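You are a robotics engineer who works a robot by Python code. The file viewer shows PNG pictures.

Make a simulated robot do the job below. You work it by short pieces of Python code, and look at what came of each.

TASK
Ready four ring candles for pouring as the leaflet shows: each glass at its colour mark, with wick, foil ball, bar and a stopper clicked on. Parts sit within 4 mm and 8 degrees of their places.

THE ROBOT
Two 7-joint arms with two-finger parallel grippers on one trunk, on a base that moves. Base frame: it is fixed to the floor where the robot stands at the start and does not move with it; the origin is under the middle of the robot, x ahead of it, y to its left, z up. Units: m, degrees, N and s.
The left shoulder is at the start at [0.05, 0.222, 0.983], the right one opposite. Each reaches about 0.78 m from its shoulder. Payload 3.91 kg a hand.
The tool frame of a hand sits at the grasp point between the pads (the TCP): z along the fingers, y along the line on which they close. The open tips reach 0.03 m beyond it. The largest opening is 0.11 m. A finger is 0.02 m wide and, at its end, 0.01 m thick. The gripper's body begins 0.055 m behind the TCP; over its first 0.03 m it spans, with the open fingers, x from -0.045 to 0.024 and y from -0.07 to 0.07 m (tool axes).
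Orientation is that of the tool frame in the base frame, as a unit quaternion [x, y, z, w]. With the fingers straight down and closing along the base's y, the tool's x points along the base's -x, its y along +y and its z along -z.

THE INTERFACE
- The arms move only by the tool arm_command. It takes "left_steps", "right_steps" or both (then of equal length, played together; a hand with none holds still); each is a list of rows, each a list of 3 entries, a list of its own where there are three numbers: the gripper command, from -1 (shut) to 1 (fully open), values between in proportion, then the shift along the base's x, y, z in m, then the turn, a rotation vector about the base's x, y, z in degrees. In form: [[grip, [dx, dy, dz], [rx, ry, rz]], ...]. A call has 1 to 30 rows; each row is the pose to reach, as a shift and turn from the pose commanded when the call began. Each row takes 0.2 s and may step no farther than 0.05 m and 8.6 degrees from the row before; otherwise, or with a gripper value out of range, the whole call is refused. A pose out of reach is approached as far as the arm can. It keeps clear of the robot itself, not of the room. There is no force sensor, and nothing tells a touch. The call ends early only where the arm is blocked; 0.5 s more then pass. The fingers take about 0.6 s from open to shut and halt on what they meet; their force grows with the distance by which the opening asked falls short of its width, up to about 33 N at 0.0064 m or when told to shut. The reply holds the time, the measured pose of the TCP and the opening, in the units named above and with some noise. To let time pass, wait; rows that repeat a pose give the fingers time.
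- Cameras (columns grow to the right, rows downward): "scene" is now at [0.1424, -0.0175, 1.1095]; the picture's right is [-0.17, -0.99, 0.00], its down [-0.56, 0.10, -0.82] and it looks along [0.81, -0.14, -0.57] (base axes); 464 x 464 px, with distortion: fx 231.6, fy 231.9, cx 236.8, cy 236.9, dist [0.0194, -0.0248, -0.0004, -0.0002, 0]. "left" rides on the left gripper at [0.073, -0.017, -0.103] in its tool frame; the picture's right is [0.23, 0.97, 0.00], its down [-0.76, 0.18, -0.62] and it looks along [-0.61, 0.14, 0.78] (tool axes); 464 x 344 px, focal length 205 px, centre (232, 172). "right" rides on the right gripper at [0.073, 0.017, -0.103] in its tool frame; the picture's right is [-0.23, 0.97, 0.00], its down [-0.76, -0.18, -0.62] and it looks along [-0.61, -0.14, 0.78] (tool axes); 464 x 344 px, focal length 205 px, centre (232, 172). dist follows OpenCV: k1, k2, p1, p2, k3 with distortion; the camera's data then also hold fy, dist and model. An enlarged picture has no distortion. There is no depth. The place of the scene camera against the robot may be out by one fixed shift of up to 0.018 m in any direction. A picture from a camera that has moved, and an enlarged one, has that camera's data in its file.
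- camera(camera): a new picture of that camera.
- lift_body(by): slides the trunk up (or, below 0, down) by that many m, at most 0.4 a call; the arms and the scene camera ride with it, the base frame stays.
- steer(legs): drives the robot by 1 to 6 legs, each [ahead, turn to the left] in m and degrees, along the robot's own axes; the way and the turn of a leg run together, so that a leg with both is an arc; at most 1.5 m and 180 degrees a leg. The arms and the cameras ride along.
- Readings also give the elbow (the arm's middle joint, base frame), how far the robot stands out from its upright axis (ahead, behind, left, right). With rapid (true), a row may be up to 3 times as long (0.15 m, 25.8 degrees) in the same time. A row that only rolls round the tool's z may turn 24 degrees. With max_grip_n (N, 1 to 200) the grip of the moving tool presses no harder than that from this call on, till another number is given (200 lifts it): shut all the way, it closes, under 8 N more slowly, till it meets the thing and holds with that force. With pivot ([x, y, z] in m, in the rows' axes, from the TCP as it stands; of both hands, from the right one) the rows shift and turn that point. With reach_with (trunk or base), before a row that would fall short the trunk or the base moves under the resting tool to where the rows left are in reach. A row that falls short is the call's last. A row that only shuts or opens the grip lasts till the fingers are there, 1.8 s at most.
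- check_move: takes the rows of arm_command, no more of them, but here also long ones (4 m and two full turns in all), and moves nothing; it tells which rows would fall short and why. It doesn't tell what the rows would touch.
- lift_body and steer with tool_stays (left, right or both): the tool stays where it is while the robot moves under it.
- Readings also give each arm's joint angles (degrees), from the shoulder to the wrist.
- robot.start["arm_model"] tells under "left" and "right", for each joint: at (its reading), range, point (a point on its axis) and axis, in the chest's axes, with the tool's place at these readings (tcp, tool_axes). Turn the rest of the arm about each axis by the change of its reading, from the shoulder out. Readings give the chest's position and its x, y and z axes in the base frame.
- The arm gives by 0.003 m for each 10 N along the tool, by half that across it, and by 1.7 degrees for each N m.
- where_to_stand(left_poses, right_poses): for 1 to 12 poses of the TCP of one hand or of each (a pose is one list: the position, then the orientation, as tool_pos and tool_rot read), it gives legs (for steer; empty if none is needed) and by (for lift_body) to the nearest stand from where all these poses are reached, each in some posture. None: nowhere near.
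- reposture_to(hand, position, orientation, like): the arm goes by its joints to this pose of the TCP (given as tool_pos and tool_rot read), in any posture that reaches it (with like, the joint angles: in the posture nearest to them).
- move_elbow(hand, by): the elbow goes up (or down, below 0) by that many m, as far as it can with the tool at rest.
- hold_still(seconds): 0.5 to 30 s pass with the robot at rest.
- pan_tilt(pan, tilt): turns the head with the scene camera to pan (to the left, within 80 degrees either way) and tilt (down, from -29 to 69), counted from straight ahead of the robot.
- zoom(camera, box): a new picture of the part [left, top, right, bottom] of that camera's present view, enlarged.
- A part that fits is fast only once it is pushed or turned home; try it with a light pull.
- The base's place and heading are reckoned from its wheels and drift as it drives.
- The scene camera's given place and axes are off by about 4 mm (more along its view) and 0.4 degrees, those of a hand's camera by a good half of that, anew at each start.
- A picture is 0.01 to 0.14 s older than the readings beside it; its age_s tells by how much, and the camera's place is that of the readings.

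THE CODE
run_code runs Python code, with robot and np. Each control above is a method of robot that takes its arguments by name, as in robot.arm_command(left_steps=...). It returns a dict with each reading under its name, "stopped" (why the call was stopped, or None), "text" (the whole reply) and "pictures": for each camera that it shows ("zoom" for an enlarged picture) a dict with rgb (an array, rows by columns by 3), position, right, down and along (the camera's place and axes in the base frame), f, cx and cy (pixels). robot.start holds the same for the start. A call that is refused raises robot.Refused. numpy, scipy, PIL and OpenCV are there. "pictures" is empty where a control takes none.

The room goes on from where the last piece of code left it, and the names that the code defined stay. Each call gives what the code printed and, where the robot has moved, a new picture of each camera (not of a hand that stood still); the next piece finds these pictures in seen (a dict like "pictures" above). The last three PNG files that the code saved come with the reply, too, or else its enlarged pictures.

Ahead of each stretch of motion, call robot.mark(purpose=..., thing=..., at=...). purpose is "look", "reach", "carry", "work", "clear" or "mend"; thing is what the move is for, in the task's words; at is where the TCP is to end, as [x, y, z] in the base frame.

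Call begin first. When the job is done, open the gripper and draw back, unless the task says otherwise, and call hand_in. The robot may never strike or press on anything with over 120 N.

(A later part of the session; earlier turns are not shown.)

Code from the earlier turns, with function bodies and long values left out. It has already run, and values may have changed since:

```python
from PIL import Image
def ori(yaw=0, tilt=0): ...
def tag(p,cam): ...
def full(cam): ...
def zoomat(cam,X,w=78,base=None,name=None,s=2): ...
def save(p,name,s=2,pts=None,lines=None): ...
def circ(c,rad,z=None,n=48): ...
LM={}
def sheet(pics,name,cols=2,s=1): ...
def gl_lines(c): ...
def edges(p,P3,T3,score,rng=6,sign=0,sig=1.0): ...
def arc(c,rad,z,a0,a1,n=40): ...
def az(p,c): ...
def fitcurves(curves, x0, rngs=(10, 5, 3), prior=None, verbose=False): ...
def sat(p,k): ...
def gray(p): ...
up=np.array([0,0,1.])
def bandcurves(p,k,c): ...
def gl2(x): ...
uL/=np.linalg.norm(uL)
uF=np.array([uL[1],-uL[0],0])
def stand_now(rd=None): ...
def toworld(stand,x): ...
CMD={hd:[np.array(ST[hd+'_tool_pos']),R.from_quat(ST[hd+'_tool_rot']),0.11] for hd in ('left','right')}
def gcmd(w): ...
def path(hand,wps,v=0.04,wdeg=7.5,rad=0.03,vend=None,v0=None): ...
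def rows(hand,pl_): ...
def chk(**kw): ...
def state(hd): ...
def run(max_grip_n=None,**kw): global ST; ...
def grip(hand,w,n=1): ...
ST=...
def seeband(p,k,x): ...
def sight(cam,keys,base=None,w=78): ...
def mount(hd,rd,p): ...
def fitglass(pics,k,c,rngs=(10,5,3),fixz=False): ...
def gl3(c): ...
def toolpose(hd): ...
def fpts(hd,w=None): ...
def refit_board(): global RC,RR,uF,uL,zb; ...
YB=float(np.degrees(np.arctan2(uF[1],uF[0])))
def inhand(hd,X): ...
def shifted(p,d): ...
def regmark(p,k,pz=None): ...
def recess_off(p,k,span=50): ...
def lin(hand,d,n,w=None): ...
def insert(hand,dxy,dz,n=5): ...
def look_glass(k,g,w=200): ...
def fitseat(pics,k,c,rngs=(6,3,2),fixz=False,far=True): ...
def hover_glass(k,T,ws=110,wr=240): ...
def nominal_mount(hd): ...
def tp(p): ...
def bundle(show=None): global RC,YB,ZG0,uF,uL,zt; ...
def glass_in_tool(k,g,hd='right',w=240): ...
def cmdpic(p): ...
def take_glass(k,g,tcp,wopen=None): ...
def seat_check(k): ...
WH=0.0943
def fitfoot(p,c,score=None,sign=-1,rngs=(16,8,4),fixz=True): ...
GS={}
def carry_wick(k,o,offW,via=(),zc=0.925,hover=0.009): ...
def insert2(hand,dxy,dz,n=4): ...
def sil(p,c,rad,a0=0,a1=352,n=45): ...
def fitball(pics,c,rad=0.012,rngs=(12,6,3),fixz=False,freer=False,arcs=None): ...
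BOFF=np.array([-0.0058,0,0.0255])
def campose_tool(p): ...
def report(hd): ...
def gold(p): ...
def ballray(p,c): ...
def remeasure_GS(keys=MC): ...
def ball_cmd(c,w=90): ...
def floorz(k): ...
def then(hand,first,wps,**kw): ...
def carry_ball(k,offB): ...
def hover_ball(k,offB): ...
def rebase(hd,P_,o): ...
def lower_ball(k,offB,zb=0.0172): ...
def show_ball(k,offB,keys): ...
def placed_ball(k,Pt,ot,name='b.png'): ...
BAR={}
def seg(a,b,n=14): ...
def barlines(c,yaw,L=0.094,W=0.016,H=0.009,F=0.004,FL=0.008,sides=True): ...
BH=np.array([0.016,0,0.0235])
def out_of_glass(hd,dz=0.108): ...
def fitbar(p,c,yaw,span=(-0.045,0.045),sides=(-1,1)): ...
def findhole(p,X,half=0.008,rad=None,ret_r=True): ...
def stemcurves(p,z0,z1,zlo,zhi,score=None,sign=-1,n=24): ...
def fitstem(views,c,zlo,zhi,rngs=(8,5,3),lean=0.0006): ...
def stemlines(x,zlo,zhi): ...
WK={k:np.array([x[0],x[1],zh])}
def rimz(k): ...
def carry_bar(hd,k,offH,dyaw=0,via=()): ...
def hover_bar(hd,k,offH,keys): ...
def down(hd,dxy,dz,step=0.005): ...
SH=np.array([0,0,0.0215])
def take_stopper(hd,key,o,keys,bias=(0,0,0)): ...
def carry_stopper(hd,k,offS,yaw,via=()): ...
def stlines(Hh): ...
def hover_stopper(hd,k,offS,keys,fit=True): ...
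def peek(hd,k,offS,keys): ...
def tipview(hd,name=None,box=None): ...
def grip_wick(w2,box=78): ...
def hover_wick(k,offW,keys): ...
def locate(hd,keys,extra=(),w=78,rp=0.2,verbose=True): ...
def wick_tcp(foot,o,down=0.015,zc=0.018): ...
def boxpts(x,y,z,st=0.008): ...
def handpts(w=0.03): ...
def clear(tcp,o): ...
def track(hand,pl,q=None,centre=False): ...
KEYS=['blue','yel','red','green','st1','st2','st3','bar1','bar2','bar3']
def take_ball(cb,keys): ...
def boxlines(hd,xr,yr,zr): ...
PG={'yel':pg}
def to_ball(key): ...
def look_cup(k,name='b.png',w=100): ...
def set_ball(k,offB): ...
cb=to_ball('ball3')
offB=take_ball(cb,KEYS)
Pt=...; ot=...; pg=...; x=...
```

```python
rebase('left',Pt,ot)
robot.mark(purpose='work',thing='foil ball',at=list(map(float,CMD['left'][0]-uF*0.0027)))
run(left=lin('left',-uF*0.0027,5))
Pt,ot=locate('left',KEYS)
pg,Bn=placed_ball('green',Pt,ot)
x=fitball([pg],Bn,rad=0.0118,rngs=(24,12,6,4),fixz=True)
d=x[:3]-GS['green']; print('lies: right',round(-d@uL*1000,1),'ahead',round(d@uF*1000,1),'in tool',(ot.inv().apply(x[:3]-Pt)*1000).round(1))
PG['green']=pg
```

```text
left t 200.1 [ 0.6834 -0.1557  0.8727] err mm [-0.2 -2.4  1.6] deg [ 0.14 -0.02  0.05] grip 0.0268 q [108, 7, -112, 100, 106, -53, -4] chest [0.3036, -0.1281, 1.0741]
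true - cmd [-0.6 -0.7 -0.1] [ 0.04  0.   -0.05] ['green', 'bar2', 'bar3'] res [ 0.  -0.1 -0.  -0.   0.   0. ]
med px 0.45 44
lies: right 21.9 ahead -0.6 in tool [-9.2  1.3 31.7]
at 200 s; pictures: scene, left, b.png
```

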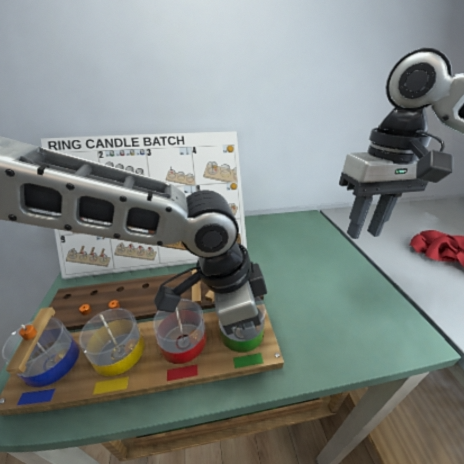

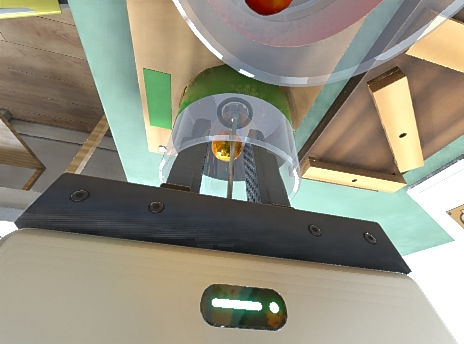

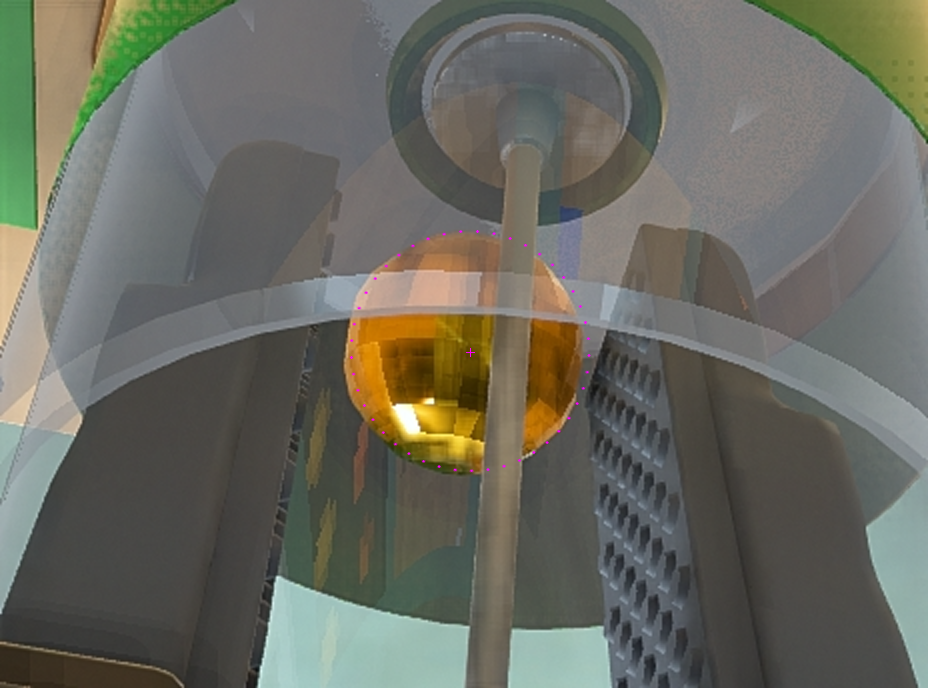

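```python
rebase('left',Pt,ot)
oBar=ori(BAR[1],0); preH=LM['bar1']-oBar.apply(BH)+[0,0,0.028]; c=CMD['left'][0]+uF*0.0008
pl=path('left',[(c+[0,0,0.006],None),(c+[0,0,0.08],None)],v=0.02,v0=0.004,vend=0.02,rad=0.003)
pl=then('left',pl,[((c[0],c[1],0.979),None),((preH[0],preH[1],0.955),oBar,0.03),(preH,oBar,0.03)],v=0.028,v0=0.02,vend=0.004,rad=0.016)
for p_,o_,w_ in pl: print(p_.round(3),end=' ')
chk(left=pl+[(preH-[0,0,0.028],oBar,0.03)])
print(clear(preH-[0,0,0.028],oBar))
track('left',pl[::3]+[pl[-1]])
```

```text
[ 0.684 -0.154  0.879] [ 0.684 -0.154  0.894] [ 0.684 -0.154  0.913] [ 0.684 -0.154  0.932] [ 0.684 -0.154  0.951] [ 0.685 -0.153  0.974] [ 0.693 -0.147  0.977] [ 0.703 -0.139  0.975] [ 0.713 -0.132  0.973] [ 0.723 -0.124  0.971] [ 0.733 -0.117  0.969] [ 0.743 -0.109  0.968] [ 0.753 -0.101  0.966] [ 0.763 -0.094  0.964] [ 0.773 -0.086  0.962] [ 0.783 -0.078  0.96 ] [ 0.793 -0.071  0.958] [ 0.803 -0.063  0.955] [ 0.807 -0.06   0.939] [ 0.807 -0.06   0.916] [ 0.807 -0.06   0.901] [ 0.807 -0.06   0.894] every row is in reach
{'fingers': (62, 281, 16), 'body': (70, 245, 101), 'wrist': (93, 244, 146), 'cam': (178, 348, 136)}
[ 0.684 -0.154  0.879] elbow [0.606 0.155 1.163] wrist [ 0.677 -0.106  1.062] [ 109    7 -112  100  107  -54   -4] 0.0
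[ 0.684 -0.154  0.932] elbow [0.596 0.162 1.186] wrist [ 0.677 -0.106  1.116] [ 113    9 -107  100  113  -60   -6] 0.0
[ 0.693 -0.147  0.977] elbow [0.585 0.165 1.207] wrist [ 0.684 -0.102  1.162] [ 118   10 -104   97  118  -65   -3] 0.0
[ 0.723 -0.124  0.971] elbow [0.582 0.162 1.214] wrist [ 0.709 -0.092  1.158] [ 119    9 -109   92  119  -66   13] 0.0
[ 0.753 -0.101  0.966] elbow [0.583 0.153 1.216] wrist [ 0.74  -0.082  1.154] [ 120    8 -114   85  122  -69   28] 0.0
[ 0.783 -0.078  0.96 ] elbow [0.588 0.14  1.211] wrist [ 0.776 -0.071  1.149] [ 119    5 -118   76  125  -72   41] 0.0
[ 0.807 -0.06   0.939] elbow [0.598 0.128 1.194] wrist [ 0.807 -0.06   1.129] [ 116    2 -123   67  127  -74   52] 0.0
[ 0.807 -0.06   0.894] elbow [0.606 0.126 1.175] wrist [ 0.807 -0.06   1.084] [ 112    2 -125   69  125  -70   53] 0.0
[ 0.807 -0.06   0.894] elbow [0.606 0.126 1.175] wrist [ 0.807 -0.06   1.084] [ 112    2 -125   69  125  -70   53] 0.0
at 200 s; pictures: scene
```

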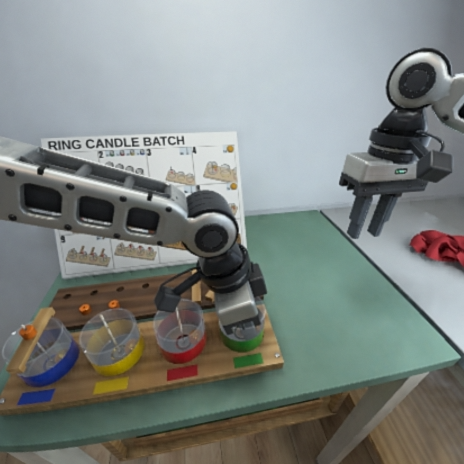

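```python
robot.mark(purpose='reach',thing='bar',at=list(map(float,preH-[0,0,0.028])))
run(left=pl)
Pt,ot=locate('left',KEYS); rebase('left',Pt,ot)
def see_bar(hd,i,name='a.png'):
    c=LM['bar%d'%i]; pb=cmdpic(zoomat(hd,c,w=78)); H,sz=findhole(pb,c); print('hole',((H-c)*1000).round(2),round(sz,2))
    pw=cmdpic(zoomat(hd,c,w=200)); off,yaw=fitbar(pw,H,BAR[i],span=(-0.044,0.01)); print('side off',round(off*1000,2),'yaw',round(yaw,2),'stored',round(BAR[i],2))
    save(pw,name,2,lines=barlines(H,yaw,H=0.008,F=0.003,FL=0.009)); return H,yaw
H,yaw=see_bar('left',1)
ims=[]
for k_ in ['yel','red','green']:
    ps=shifted(zoomat('scene',np.r_[GS[k_][:2],0.885],w=78),regmark(zoomat('scene',LM[k_]),k_)); fz=floorz(k_)
    x=fitstem([(ps,fz+0.05,fz+0.088,-1),(PG[k_],fz+0.012,fz+0.05,0)],GS[k_],fz,fz+WH)
    WK[k_]=np.array([x[0],x[1],fz+WH]); print(k_,'tip - centre',((WK[k_]-GS[k_])[:2]*1000).round(2),'lean',(x[2:4]*1000).round(2),'r',round(x[4]*1000,2))
    Bn=np.r_[GS[k_][:2],fz+0.012]-uL*0.0215
    ims.append(save(ps,None,1,pts=[WK[k_]],lines=[sil(ps,Bn,0.0118)[0]]))
sheet(ims,'b.png',2)
```

```text
left t 205.0 [ 0.8072 -0.0614  0.8954] err mm [ 0.1 -1.5  1. ] deg [-0.33 -0.25  0.15] grip 0.0297 q [112, 2, -125, 68, 126, -69, 53] chest [0.3032, -0.129, 1.0746]
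true - cmd [ 0.2 -0.5  0.3] [-0.19 -0.16  0.07] ['st2', 'st3', 'bar1', 'bar2', 'bar3'] res [-0.   0.  -0.  -0.   0.  -0.   0.  -0.  -0.   0.1]
hole [ 0.06 -0.03  0.  ] 4.71
med px 0.25 60
side off -0.1 yaw 6.61 stored 6.84
scene mark off [0.  0.1 0. ] 695
med px 0.15 78
yel tip - centre [0.61 0.17] lean [-0.02 -0.  ] r 1.52
scene mark off [0.  0.1 0. ] 702
med px 0.23 84
red tip - centre [-0.33 -0.44] lean [ 0.06 -0.02] r 1.53
scene mark off [ 0.   0.1 -0. ] 679
med px 0.23 87
green tip - centre [0.24 0.17] lean [0.02 0.2 ] r 1.52
at 205 s; pictures: scene, left, a.png, b.png
```

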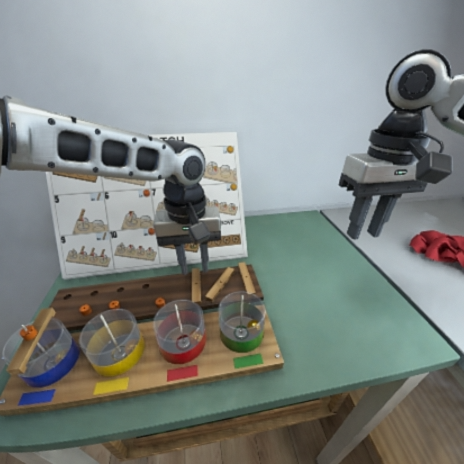

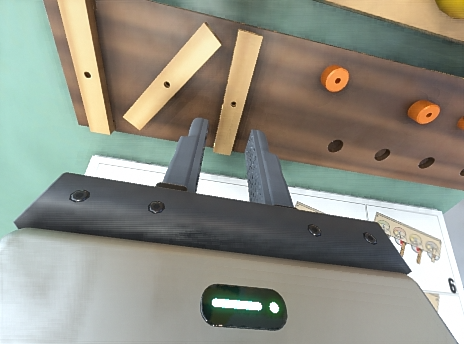

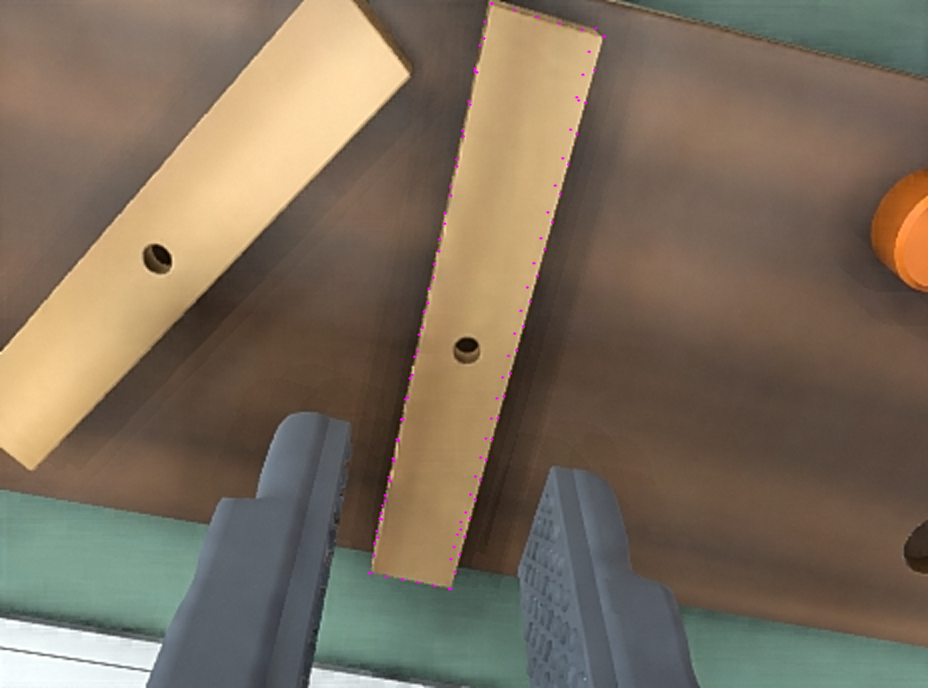

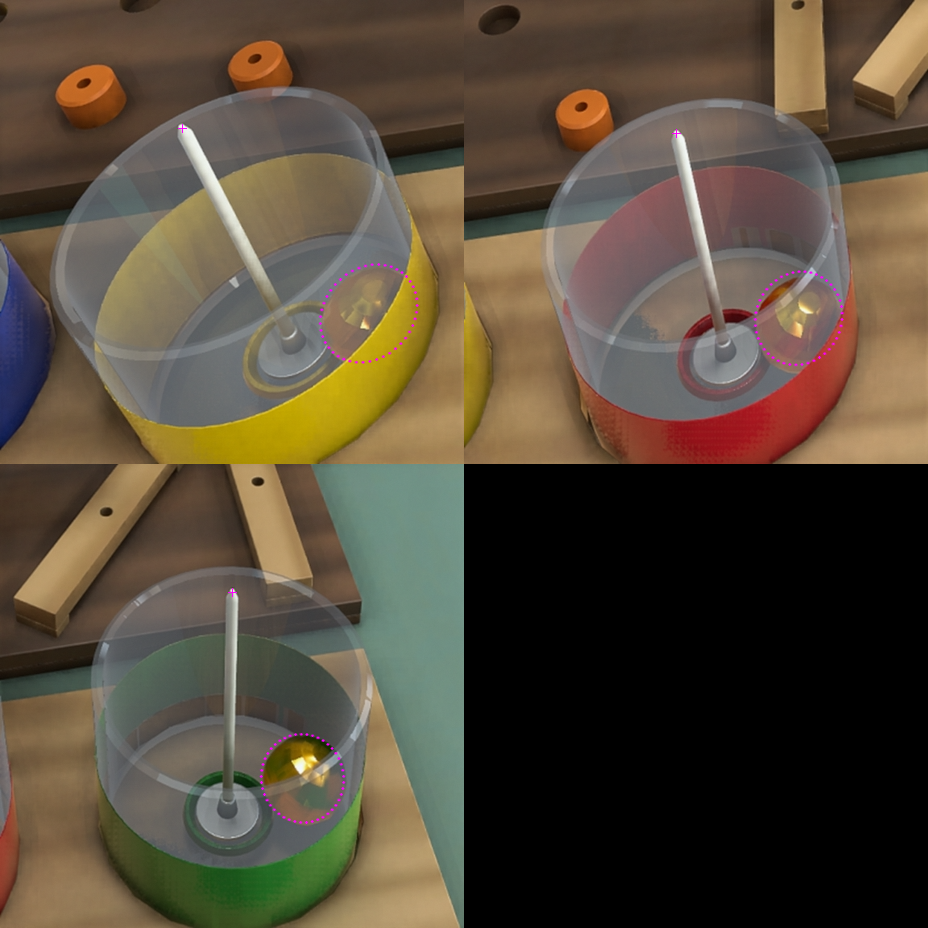

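```python
k_='red'; Bn=np.r_[GS[k_][:2],floorz(k_)+0.012]-uL*0.0215
ps=shifted(zoomat('scene',Bn,w=78),regmark(zoomat('scene',LM[k_]),k_))
for arcs in ([[(0,352)]],):
    x=fitball([ps],Bn-uF*0.0022,rad=0.0118,rngs=(5,3),fixz=True,arcs=arcs); d=x[:3]-GS[k_]; print('right',round(-d@uL*1000,1),'ahead',round(d@uF*1000,1))
im=save(ps,None,4,lines=[sil(ps,x,0.0118)[0]]); Image.fromarray(im[464:1392,464:1392]).save('a.png')
z=zoomat('scene',np.array([0.99,-0.11,0.88]),w=78)
base=full('scene'); z=tag(robot.zoom(camera='scene',box=[186,206,264,284])['pictures']['zoom'],'scene'); save(z,'b.png',2)
```

```text
scene mark off [0.  0.1 0. ] 702
med px 0.29 29
right 21.8 ahead -2.3
at 205 s; pictures: a.png, b.png
```

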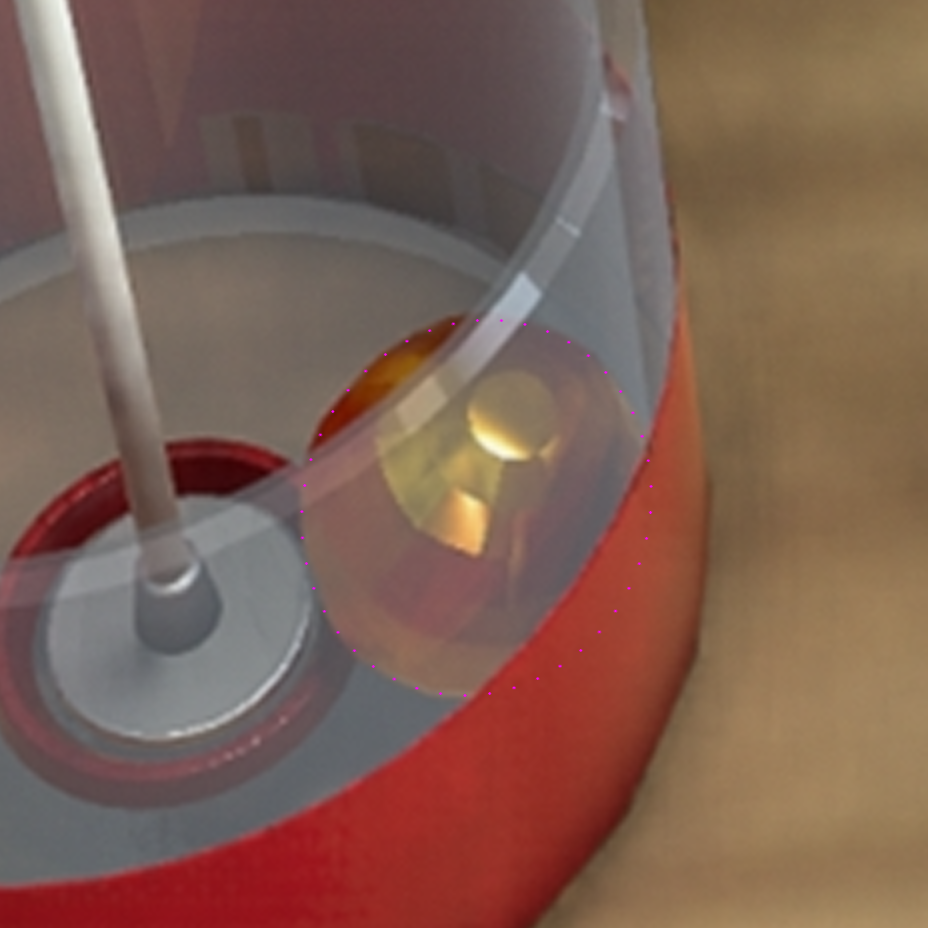

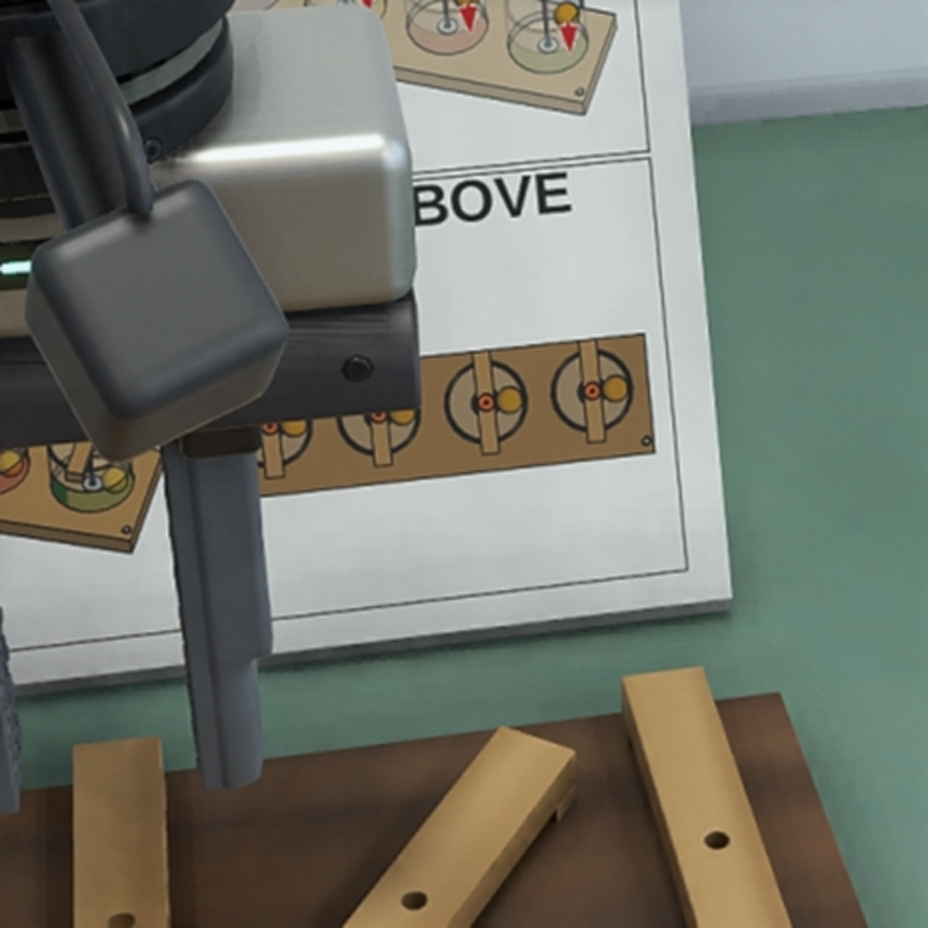

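```python
def take_bar(hd,i,H,yaw,keys):
    o=ori(yaw,0); tcp=H-o.apply(BH); c=CMD[hd][0]
    robot.mark(purpose='reach',thing='bar',at=list(map(float,tcp)))
    run(**{hd:path(hd,[((tcp[0],tcp[1],c[2]-0.008),o,0.027),(tcp,o,0.027)],v=0.011,v0=0.005,vend=0.002,rad=0.004)})
    run(**{hd:grip(hd,0.0)},max_grip_n=15)
    Pt,ot=locate(hd,keys); rebase(hd,Pt,ot)
    pb=cmdpic(zoomat(hd,H,w=78)); H2,sz=findhole(pb,H); off=inhand(hd,H2); print('hole moved',((H2-H)*1000).round(2),round(sz,2),'in tool',(off*1000).round(2))
    pw=cmdpic(zoomat(hd,H2,w=230)); s,yw=fitbar(pw,H2,yaw,span=(-0.04,0.0)); ty=np.degrees(np.arctan2(*(-ot.as_matrix()[:2,0])[::-1])); print('bar yaw',round(yw,2),'tool yaw',round(ty,2))
    save(pw,'a.png',2,lines=barlines(H2,yw,H=0.008,F=0.003,FL=0.009)); return off
KEYS.remove('bar1')
offH=take_bar('left',1,H,yaw,KEYS)
```

```text
left t 206.5 [ 0.8087 -0.0586  0.8674] err mm [1.5 1.4 1. ] deg [-0.11 -0.01  0.39] grip 0.0268 q [108, 2, -124, 68, 121, -68, 54] chest [0.3032, -0.129, 1.0741]
left t 207.5 [ 0.8088 -0.0585  0.8674] err mm [1.6 1.5 1. ] deg [-0.11 -0.01  0.39] grip 0.0156 q [108, 2, -124, 68, 121, -68, 54] chest [0.3033, -0.1289, 1.0741]
true - cmd [0.1 0.3 0.5] [ 0.06 -0.04  0.31] ['st2', 'st3', 'bar2', 'bar3'] res [ 0.   0.  -0.1 -0.   0.  -0.1  0.   0. ]
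hole moved [-0.15  0.31  0.  ] 4.57 in tool [16.26  0.09 23.95]
med px 0.29 60
bar yaw 6.84 tool yaw 6.92
at 208 s; pictures: scene, left, a.png
```

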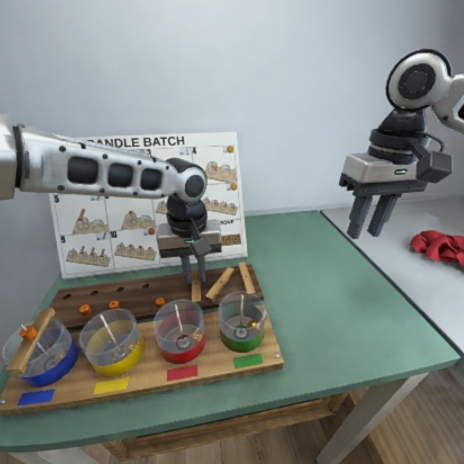

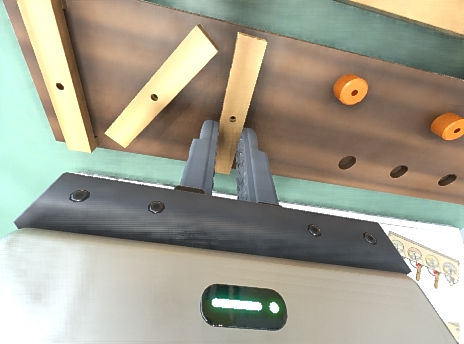

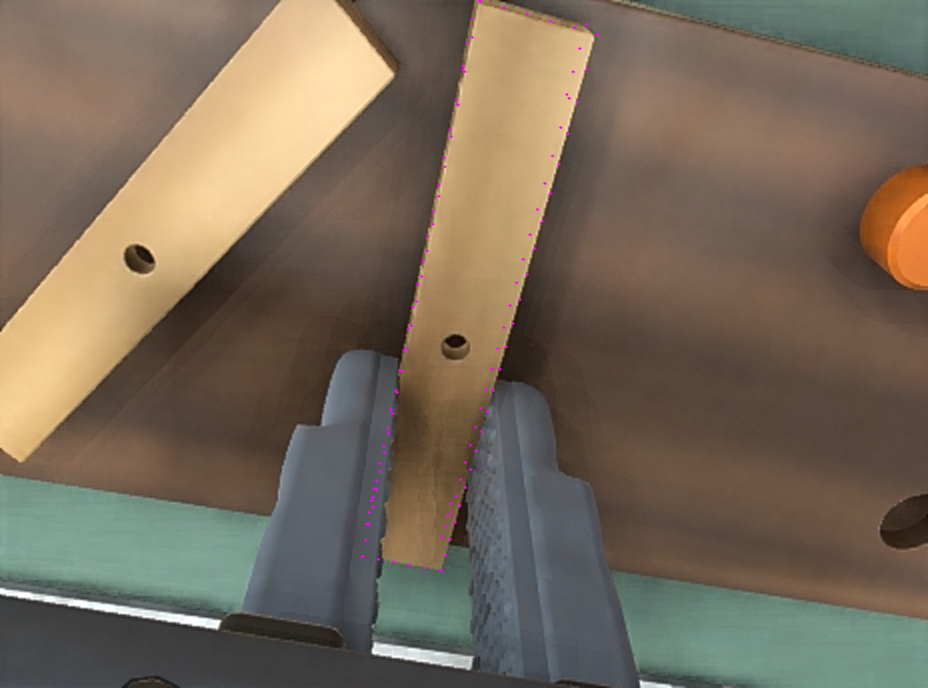

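```python
carry_bar('left','yel',offH)
Hh,H2,H3=hover_bar('left','yel',offH,KEYS)
```

```text
every row is in reach
left t 210.2 [0.6738 0.0468 0.9605] err mm [ 1.  -0.6 -0.5] deg [-0.24  0.21  0.07] grip 0.0156 q [131, 33, -124, 112, 120, -71, 65] chest [0.3029, -0.1296, 1.0752]
true - cmd [-0.5 -0.5 -0.2] [ 0.    0.29 -0.04] ['blue', 'yel', 'st1', 'st3', 'bar2', 'bar3'] res [ 0.1  0.   0.   0.  -0.  -0.  -0.1 -0.1 -0.  -0.1  0.   0.1]
hole seen - expected None 0
scene mark off [0.  0.3 0. ] 692
scene hole - expected [-0.16 -0.05  0.  ] 4.53
hole - wick tip [-0.6  -0.49 11.89] yaw 7.91 above seat 35.3
at 210 s; pictures: scene, left, a.png, b.png
```

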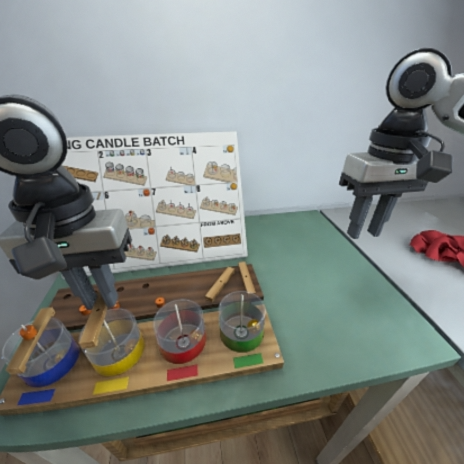

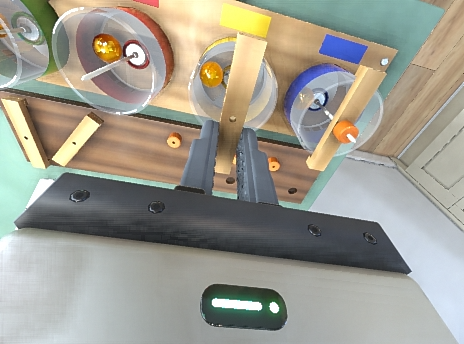

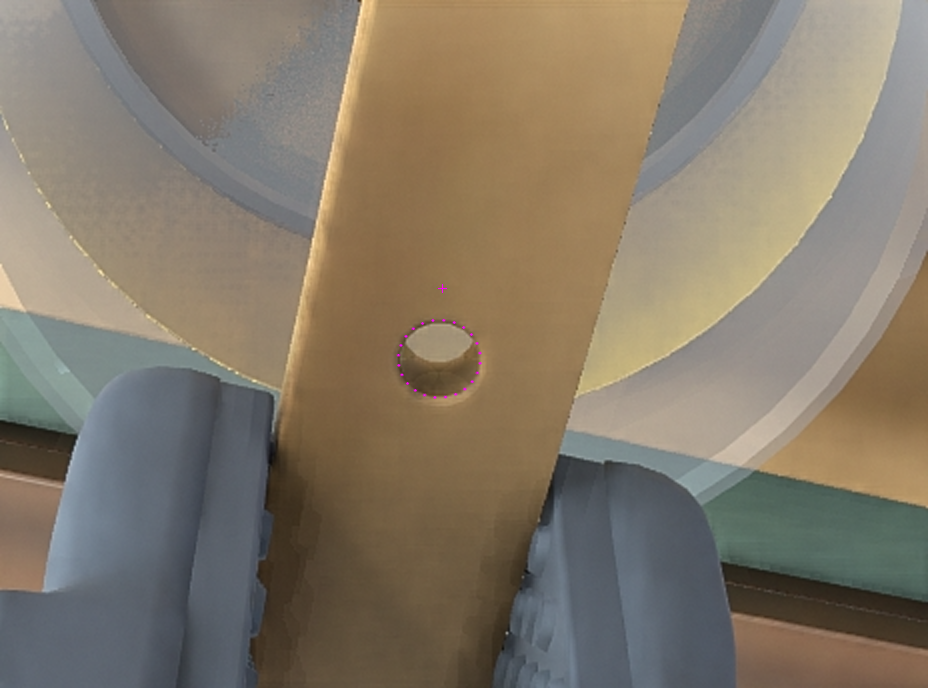

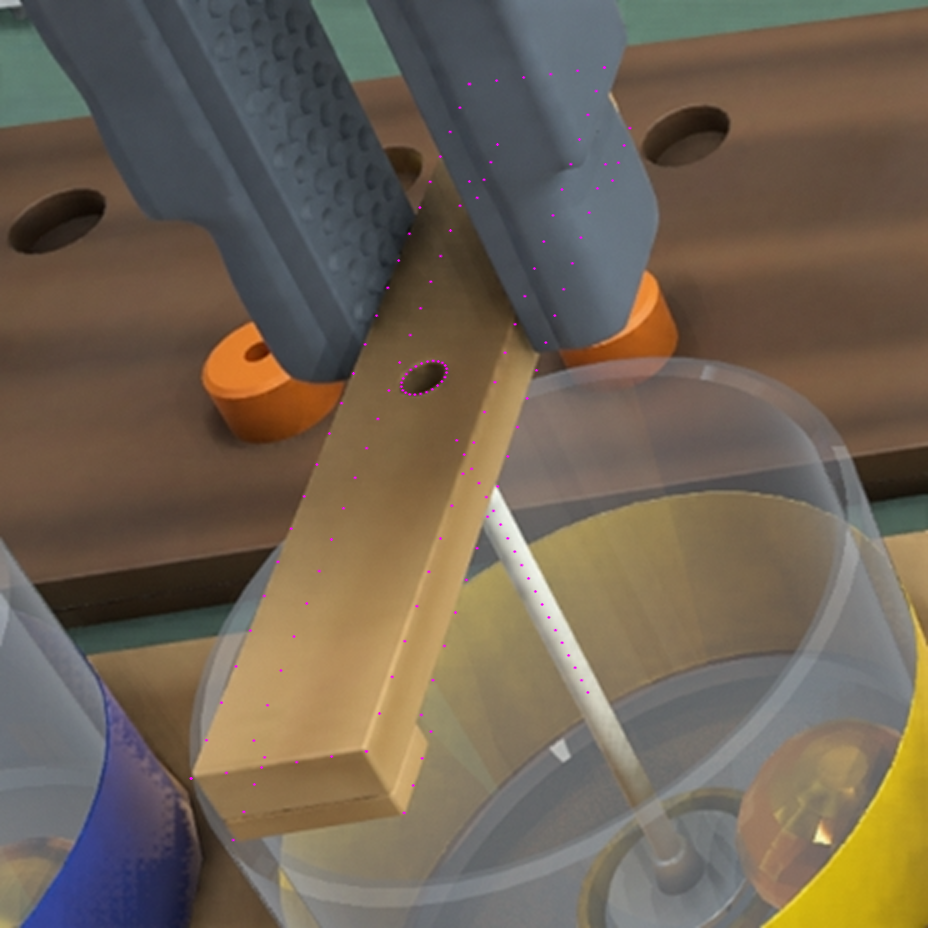

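```python
def scene_rel(k,Hh,z0=0.05,z1=0.075):
    fz=floorz(k); out=[]
    for i in range(2):
        psz=shifted(zoomat('scene',Hh-[0,0,.025],w=78),regmark(zoomat('scene',LM[k]),k))
        H3,sz=findhole(psz,Hh,half=0.006)
        x=fitstem([(psz,fz+z0,fz+z1,-1)],WK[k],fz,fz+WH,lean=1e-5)
        v=WK[k]-psz['position']; e=np.cross(v,up); e/=np.linalg.norm(e)
        print('across view (right +): wick seen-stored',round((np.r_[x[:2],0]-WK[k])@e*1000,2),'hole seen-stored',None if H3 is None else round((H3-Hh)@e*1000,2),'e',e.round(2))
scene_rel('yel',Hh)
# hand camera: wicks next door as a check of the hand pose
for k_ in ['red','blue']:
    z=zoomat('left',WK[k_],w=78)
    if z is not None: save(cmdpic(z),'a.png' if k_=='red' else 'b.png',2,pts=[WK[k_]-[0,0,dz] for dz in (0,0.01,0.02)])
```

```text
scene mark off [0.  0.3 0. ] 692
med px 0.04 52
across view (right +): wick seen-stored 0.29 hole seen-stored -0.0 e [ 0.65 -0.76  0.  ]
scene mark off [0.  0.3 0. ] 691
med px 0.03 52
across view (right +): wick seen-stored 0.29 hole seen-stored -0.0 e [ 0.65 -0.76  0.  ]
at 210 s; pictures: a.png, b.png
```

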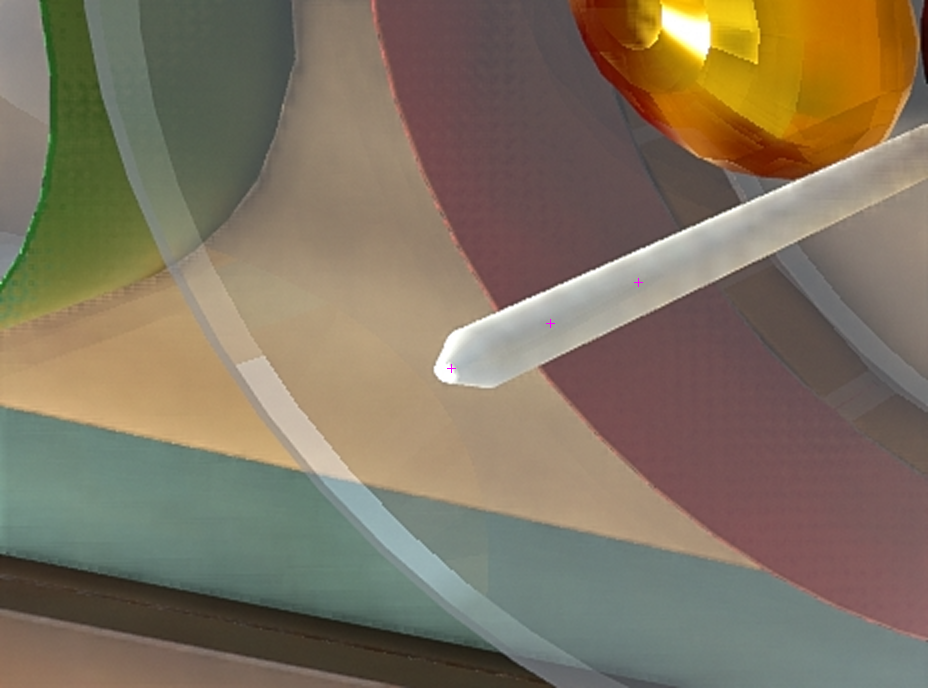

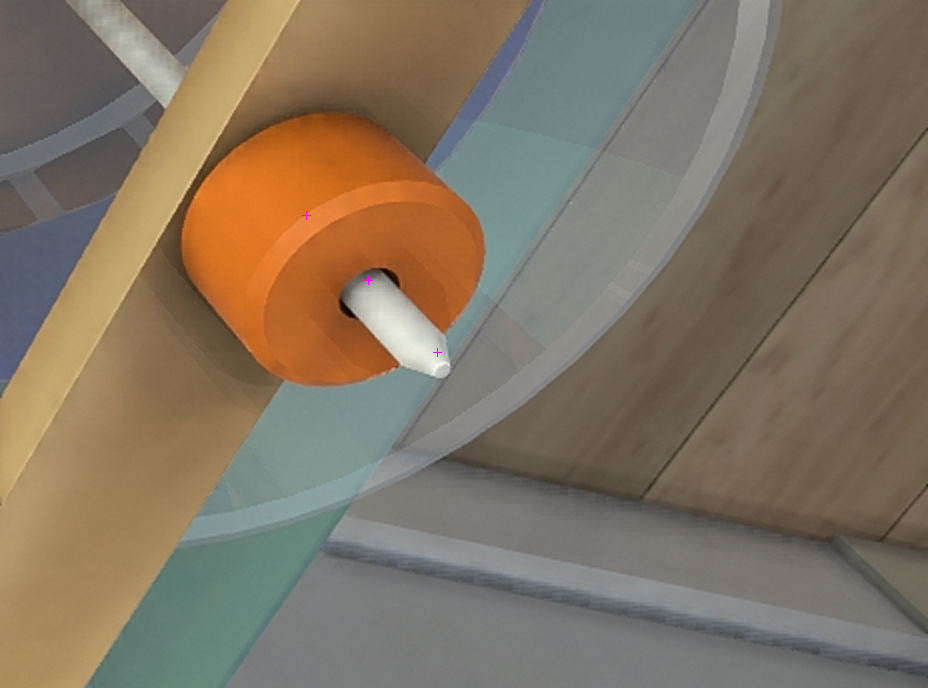

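```python
def seat_bar(hd,k,Hh,offH,keys,bias=(0,0)):
    dxy=(WK[k]-Hh)[:2]+np.array(bias); dz=-(Hh[2]-rimz(k)-0.008)+0.0003
    run(**{hd:down(hd,dxy,dz)})
    Pt,ot=locate(hd,keys); rebase(hd,Pt,ot); H=Pt+ot.apply(offH)
    print('hole - wick',((H-WK[k])[:2]*1000).round(2),'hole - glass',((H-GS[k])[:2]*1000).round(2),'above seat',round((H[2]-rimz(k)-0.008)*1000,2))
    save(cmdpic(zoomat(hd,H,w=130)),'a.png',2,pts=[WK[k]],lines=[circ(H,0.0023,n=24)])
    psz=shifted(zoomat('scene',H-[0,0,.012],w=90),regmark(zoomat('scene',LM[k]),k))
    save(psz,'b.png',2,pts=[WK[k]],lines=barlines(np.r_[GS[k][:2],rimz(k)+0.008],YB,H=0.008,F=0.003,FL=0.009))
seat_bar('left','yel',Hh,offH,KEYS,bias=(0,-0.0001))
```

```text
left t 212.2 [0.6741 0.0472 0.9265] err mm [ 1.2 -0.1  0.7] deg [-0.12 -0.19  0.11] grip 0.0156 q [128, 32, -126, 113, 116, -66, 67] chest [0.3026, -0.1297, 1.0749]
true - cmd [0.2 0.2 1. ] [ 0.05 -0.07  0.  ] ['blue', 'yel', 'st1', 'st3', 'bar2'] res [ 0.  -0.   0.   0.   0.   0.  -0.1 -0.   0.   0. ]
hole - wick [0.24 0.17] hole - glass [0.86 0.34] above seat 1.28
scene mark off [0.1 0.3 0. ] 693
at 212 s; pictures: scene, left, a.png, b.png
```

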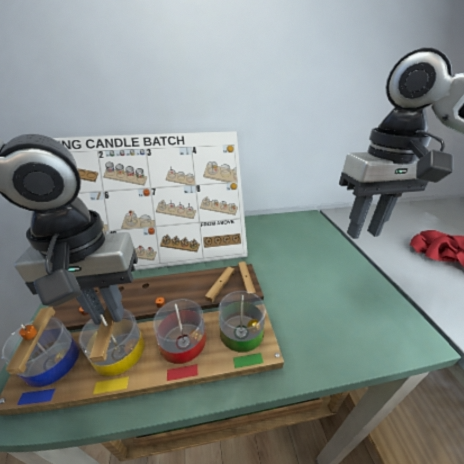

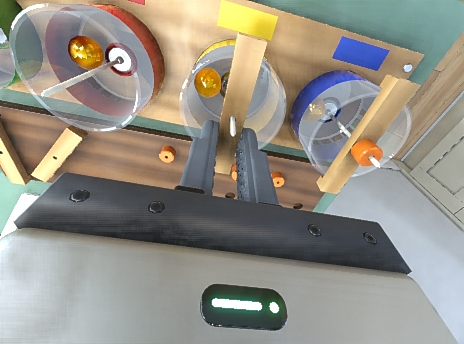

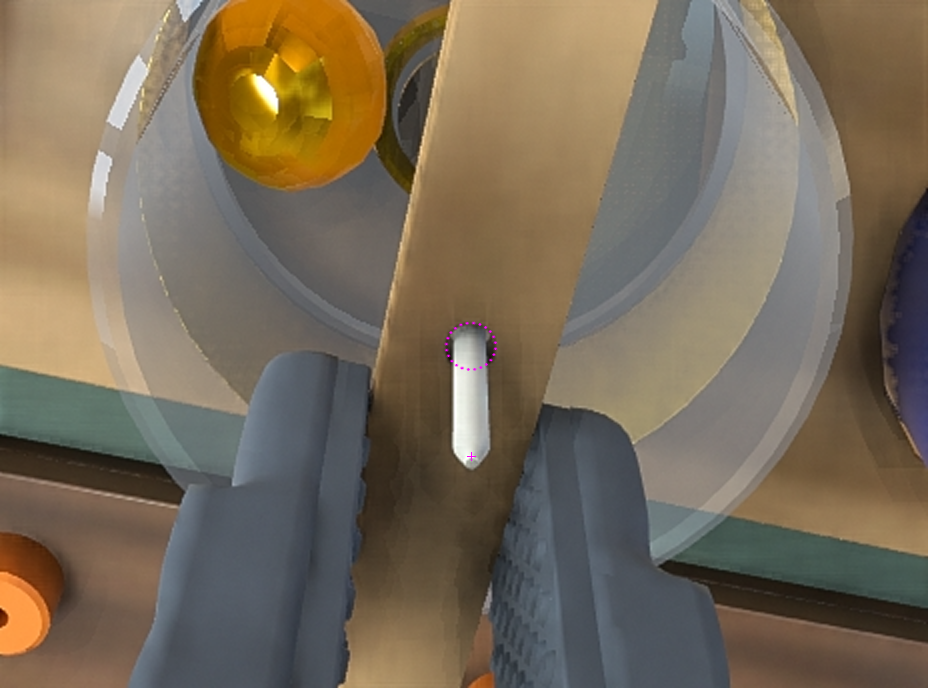

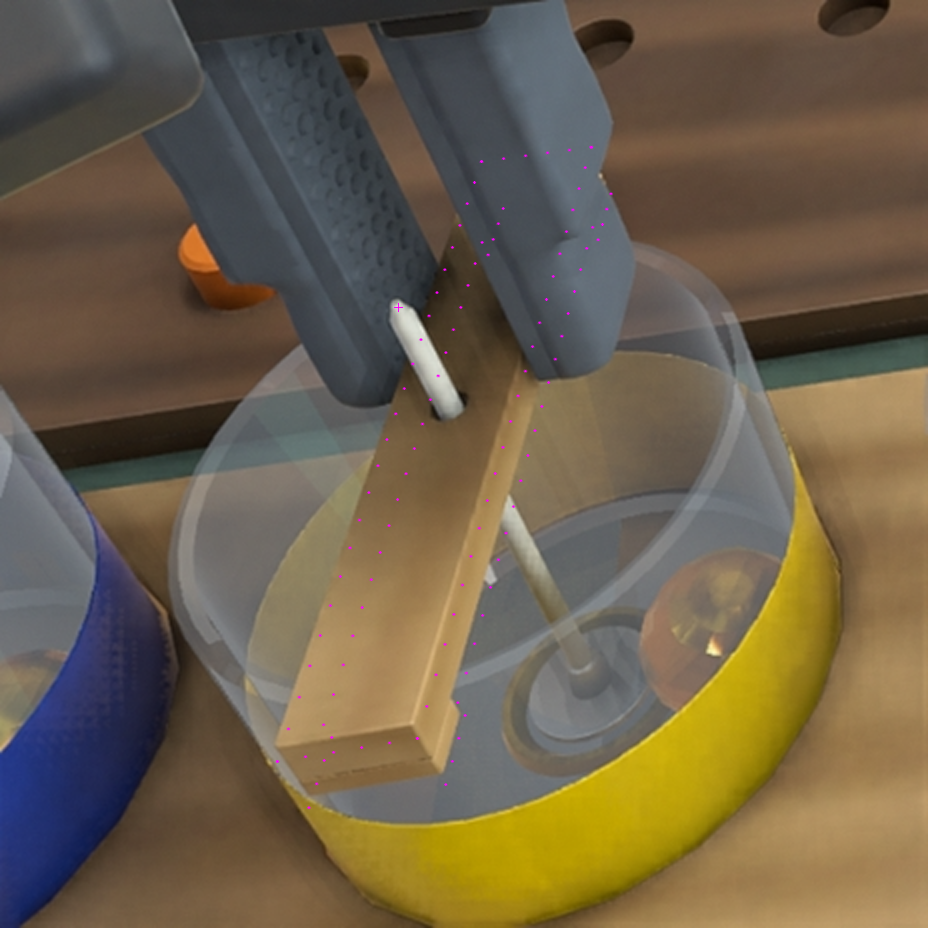

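```python
run(left=lin('left',np.array([0,0,-0.0011])-uF*0.0004,2))
robot.mark(purpose='clear',thing='bar',at=list(map(float,CMD['left'][0]+[0,0,0.05])))
run(left=grip('left',0.027,3))
def bar_check(k,name='b.png'):
    Hs=np.r_[GS[k][:2],rimz(k)+0.008]
    psz=shifted(zoomat('scene',Hs-[0,0,.012],w=90),regmark(zoomat('scene',LM[k]),k))
    save(psz,name,2,pts=[WK[k]],lines=barlines(Hs,YB,H=0.008,F=0.003,FL=0.009))
bar_check('yel')
oS=ori(YB,0); preS=LM['st1']-oS.apply(SH)+[0,0,0.026]; c=CMD['left'][0]
pl=path('left',[((c[0],c[1],0.975),None),((preS[0],preS[1],0.972),oS,0.028),(preS,oS,0.028)],v=0.022,v0=0.006,vend=0.004,rad=0.014)
oBar=ori(BAR[2],0); preH=LM['bar2']-oBar.apply(BH)+[0,0,0.028]
pr=path('right',[((preH[0],preH[1],0.955),oBar,0.03),(preH,oBar,0.03)],v=0.03,v0=0.008,vend=0.004,rad=0.03)
print(len(pl),len(pr))
for p_,o_,w_ in pl: print(p_.round(3),end=' ')
print()
for p_,o_,w_ in pr: print(p_.round(3),end=' ')
chk(left=pl); chk(right=pr+[(preH-[0,0,0.028],oBar,0.03)]); print(clear(preH-[0,0,0.028],oBar))
track('right',pr[::3]+[pr[-1]])
```

```text
left t 212.7 [0.674  0.0471 0.9264] err mm [ 1.2 -0.4  0.7] deg [-0.05 -0.11  0.11] grip 0.0156 q [128, 32, -126, 114, 116, -66, 67] chest [0.3026, -0.1297, 1.0749]
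left t 213.7 [0.6735 0.0472 0.9273] err mm [ 0.7 -0.3  1.6] deg [-0.05 -0.22  0.11] grip 0.0272 q [128, 32, -127, 114, 115, -66, 67] chest [0.3028, -0.1296, 1.0748]
scene mark off [0.  0.3 0. ] 690
13 13
[0.673 0.047 0.936] [0.673 0.047 0.955] [0.675 0.051 0.972] [0.687 0.066 0.974] [0.7   0.084 0.974] [0.712 0.101 0.973] [0.725 0.119 0.973] [0.736 0.134 0.969] [0.738 0.137 0.951] [0.738 0.137 0.929] [0.738 0.137 0.91 ] [0.738 0.137 0.897] [0.738 0.137 0.89 ] 
[ 0.772 -0.347  0.998] [ 0.776 -0.324  0.993] [ 0.78  -0.296  0.988] [ 0.785 -0.269  0.983] [ 0.789 -0.242  0.978] [ 0.793 -0.214  0.973] [ 0.798 -0.187  0.967] [ 0.802 -0.159  0.962] [ 0.806 -0.134  0.955] [ 0.808 -0.122  0.938] [ 0.808 -0.12   0.916] [ 0.808 -0.12   0.901] [ 0.808 -0.12   0.894] every row is in reach
every row is in reach
{'fingers': (55, 273, 16), 'body': (54, 225, 101), 'wrist': (99, 251, 146), 'cam': (154, 321, 136)}
[ 0.772 -0.347  0.998] elbow [ 0.592 -0.554  1.098] wrist [ 0.772 -0.347  1.188] [  96   56  -76  100   97 -108   47] 0.0
[ 0.785 -0.269  0.983] elbow [ 0.633 -0.503  1.099] wrist [ 0.785 -0.269  1.173] [  95   44  -79   96   96 -105   67] 0.0
[ 0.798 -0.187  0.967] elbow [ 0.665 -0.436  1.098] wrist [ 0.798 -0.187  1.157] [  94   29  -81   87   93 -102   85] 0.0
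[ 0.808 -0.122  0.938] elbow [ 0.679 -0.377  1.088] wrist [ 0.808 -0.122  1.128] [ 92  18 -83  77  90 -98  96] 0.0
[ 0.808 -0.12   0.894] elbow [ 0.679 -0.377  1.067] wrist [ 0.809 -0.12   1.084] [ 88  18 -85  78  87 -94  96] 0.0
[ 0.808 -0.12   0.894] elbow [ 0.679 -0.377  1.067] wrist [ 0.809 -0.12   1.084] [ 88  18 -85  78  87 -94  96] 0.0
at 214 s; pictures: scene, left, b.png
```

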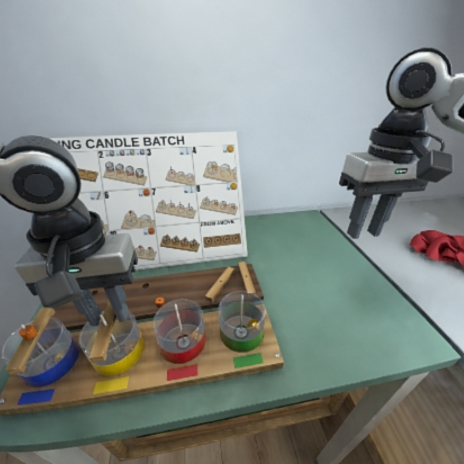

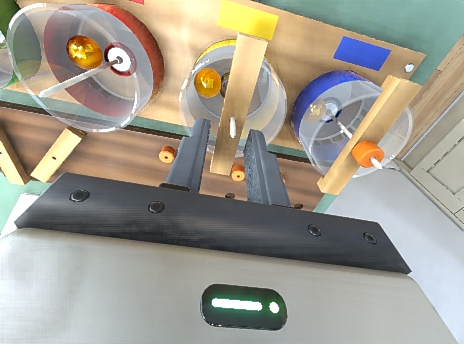

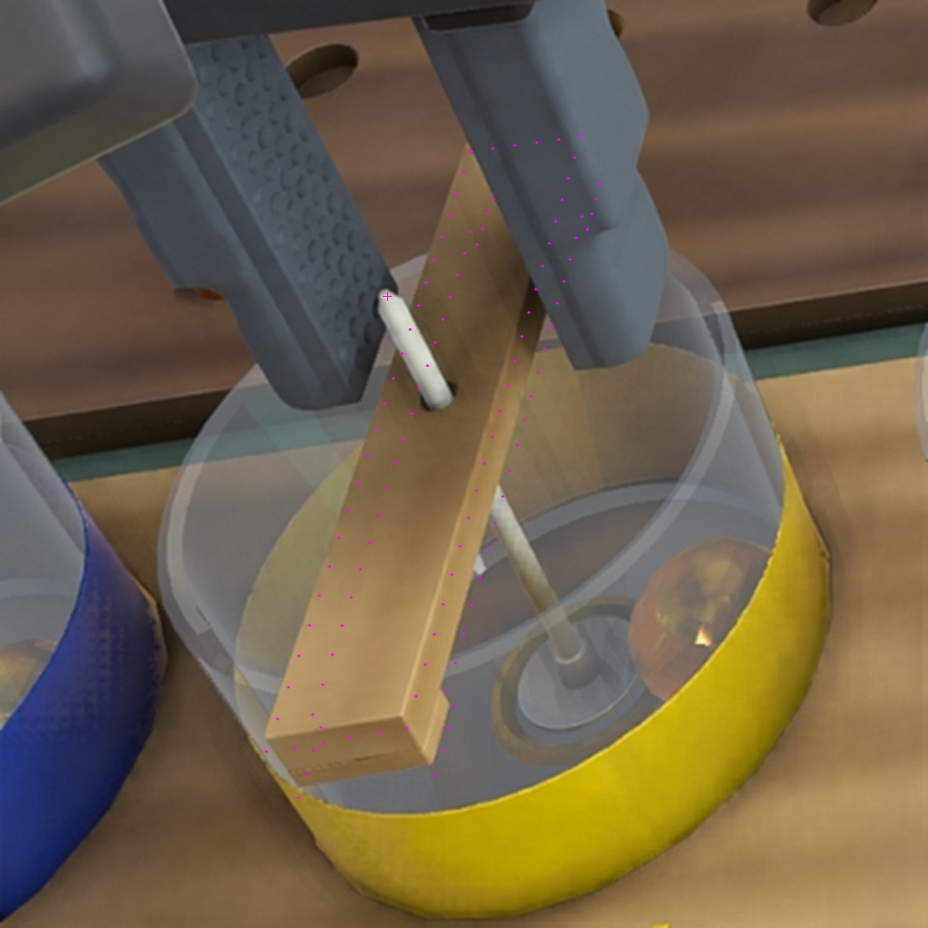

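```python
Pt,ot=locate('left',KEYS); keep=list(CMD['left']); rebase('left',Pt,ot)
ims=[]
for k_ in ['blue','yel']:
    Hs=np.r_[GS[k_][:2],rimz(k_)+0.008]; print(k_,rimz(k_),floorz(k_))
    psz=shifted(zoomat('scene',Hs-uF*0.035,w=78),regmark(zoomat('scene',LM[k_]),k_))
    im=save(psz,None,2,lines=barlines(Hs,YB,H=0.008,F=0.003,FL=0.009)+[circ(GS[k_],0.0375,rimz(k_),72)]); ims.append(im)
sheet(ims,'a.png',2)
ims=[]
for k_ in ['blue','yel']:
    Hs=np.r_[GS[k_][:2],rimz(k_)+0.008]
    for s_ in (-1,1):
        z=zoomat('left',Hs+uF*0.04*s_,w=78)
        if z is not None: ims.append(save(cmdpic(z),None,1,lines=barlines(Hs,YB,H=0.008,F=0.003,FL=0.009)+[circ(GS[k_],0.0375,rimz(k_),144)]))
sheet(ims,'b.png',2); CMD['left']=keep
```

```text
true - cmd [ 0.5 -0.  -0.2] [ 0.05 -0.17  0.02] ['blue', 'yel', 'st2', 'st3', 'bar2'] res [-0. -0.  0.  0. -0.  0. -0. -0.  0.  0.]
blue 0.8936238002028823 0.8307238002028824
scene mark off [0.  0.2 0. ] 682
yel 0.8936806857073837 0.8307806857073837
scene mark off [0.  0.3 0. ] 690
at 214 s; pictures: a.png, b.png
```

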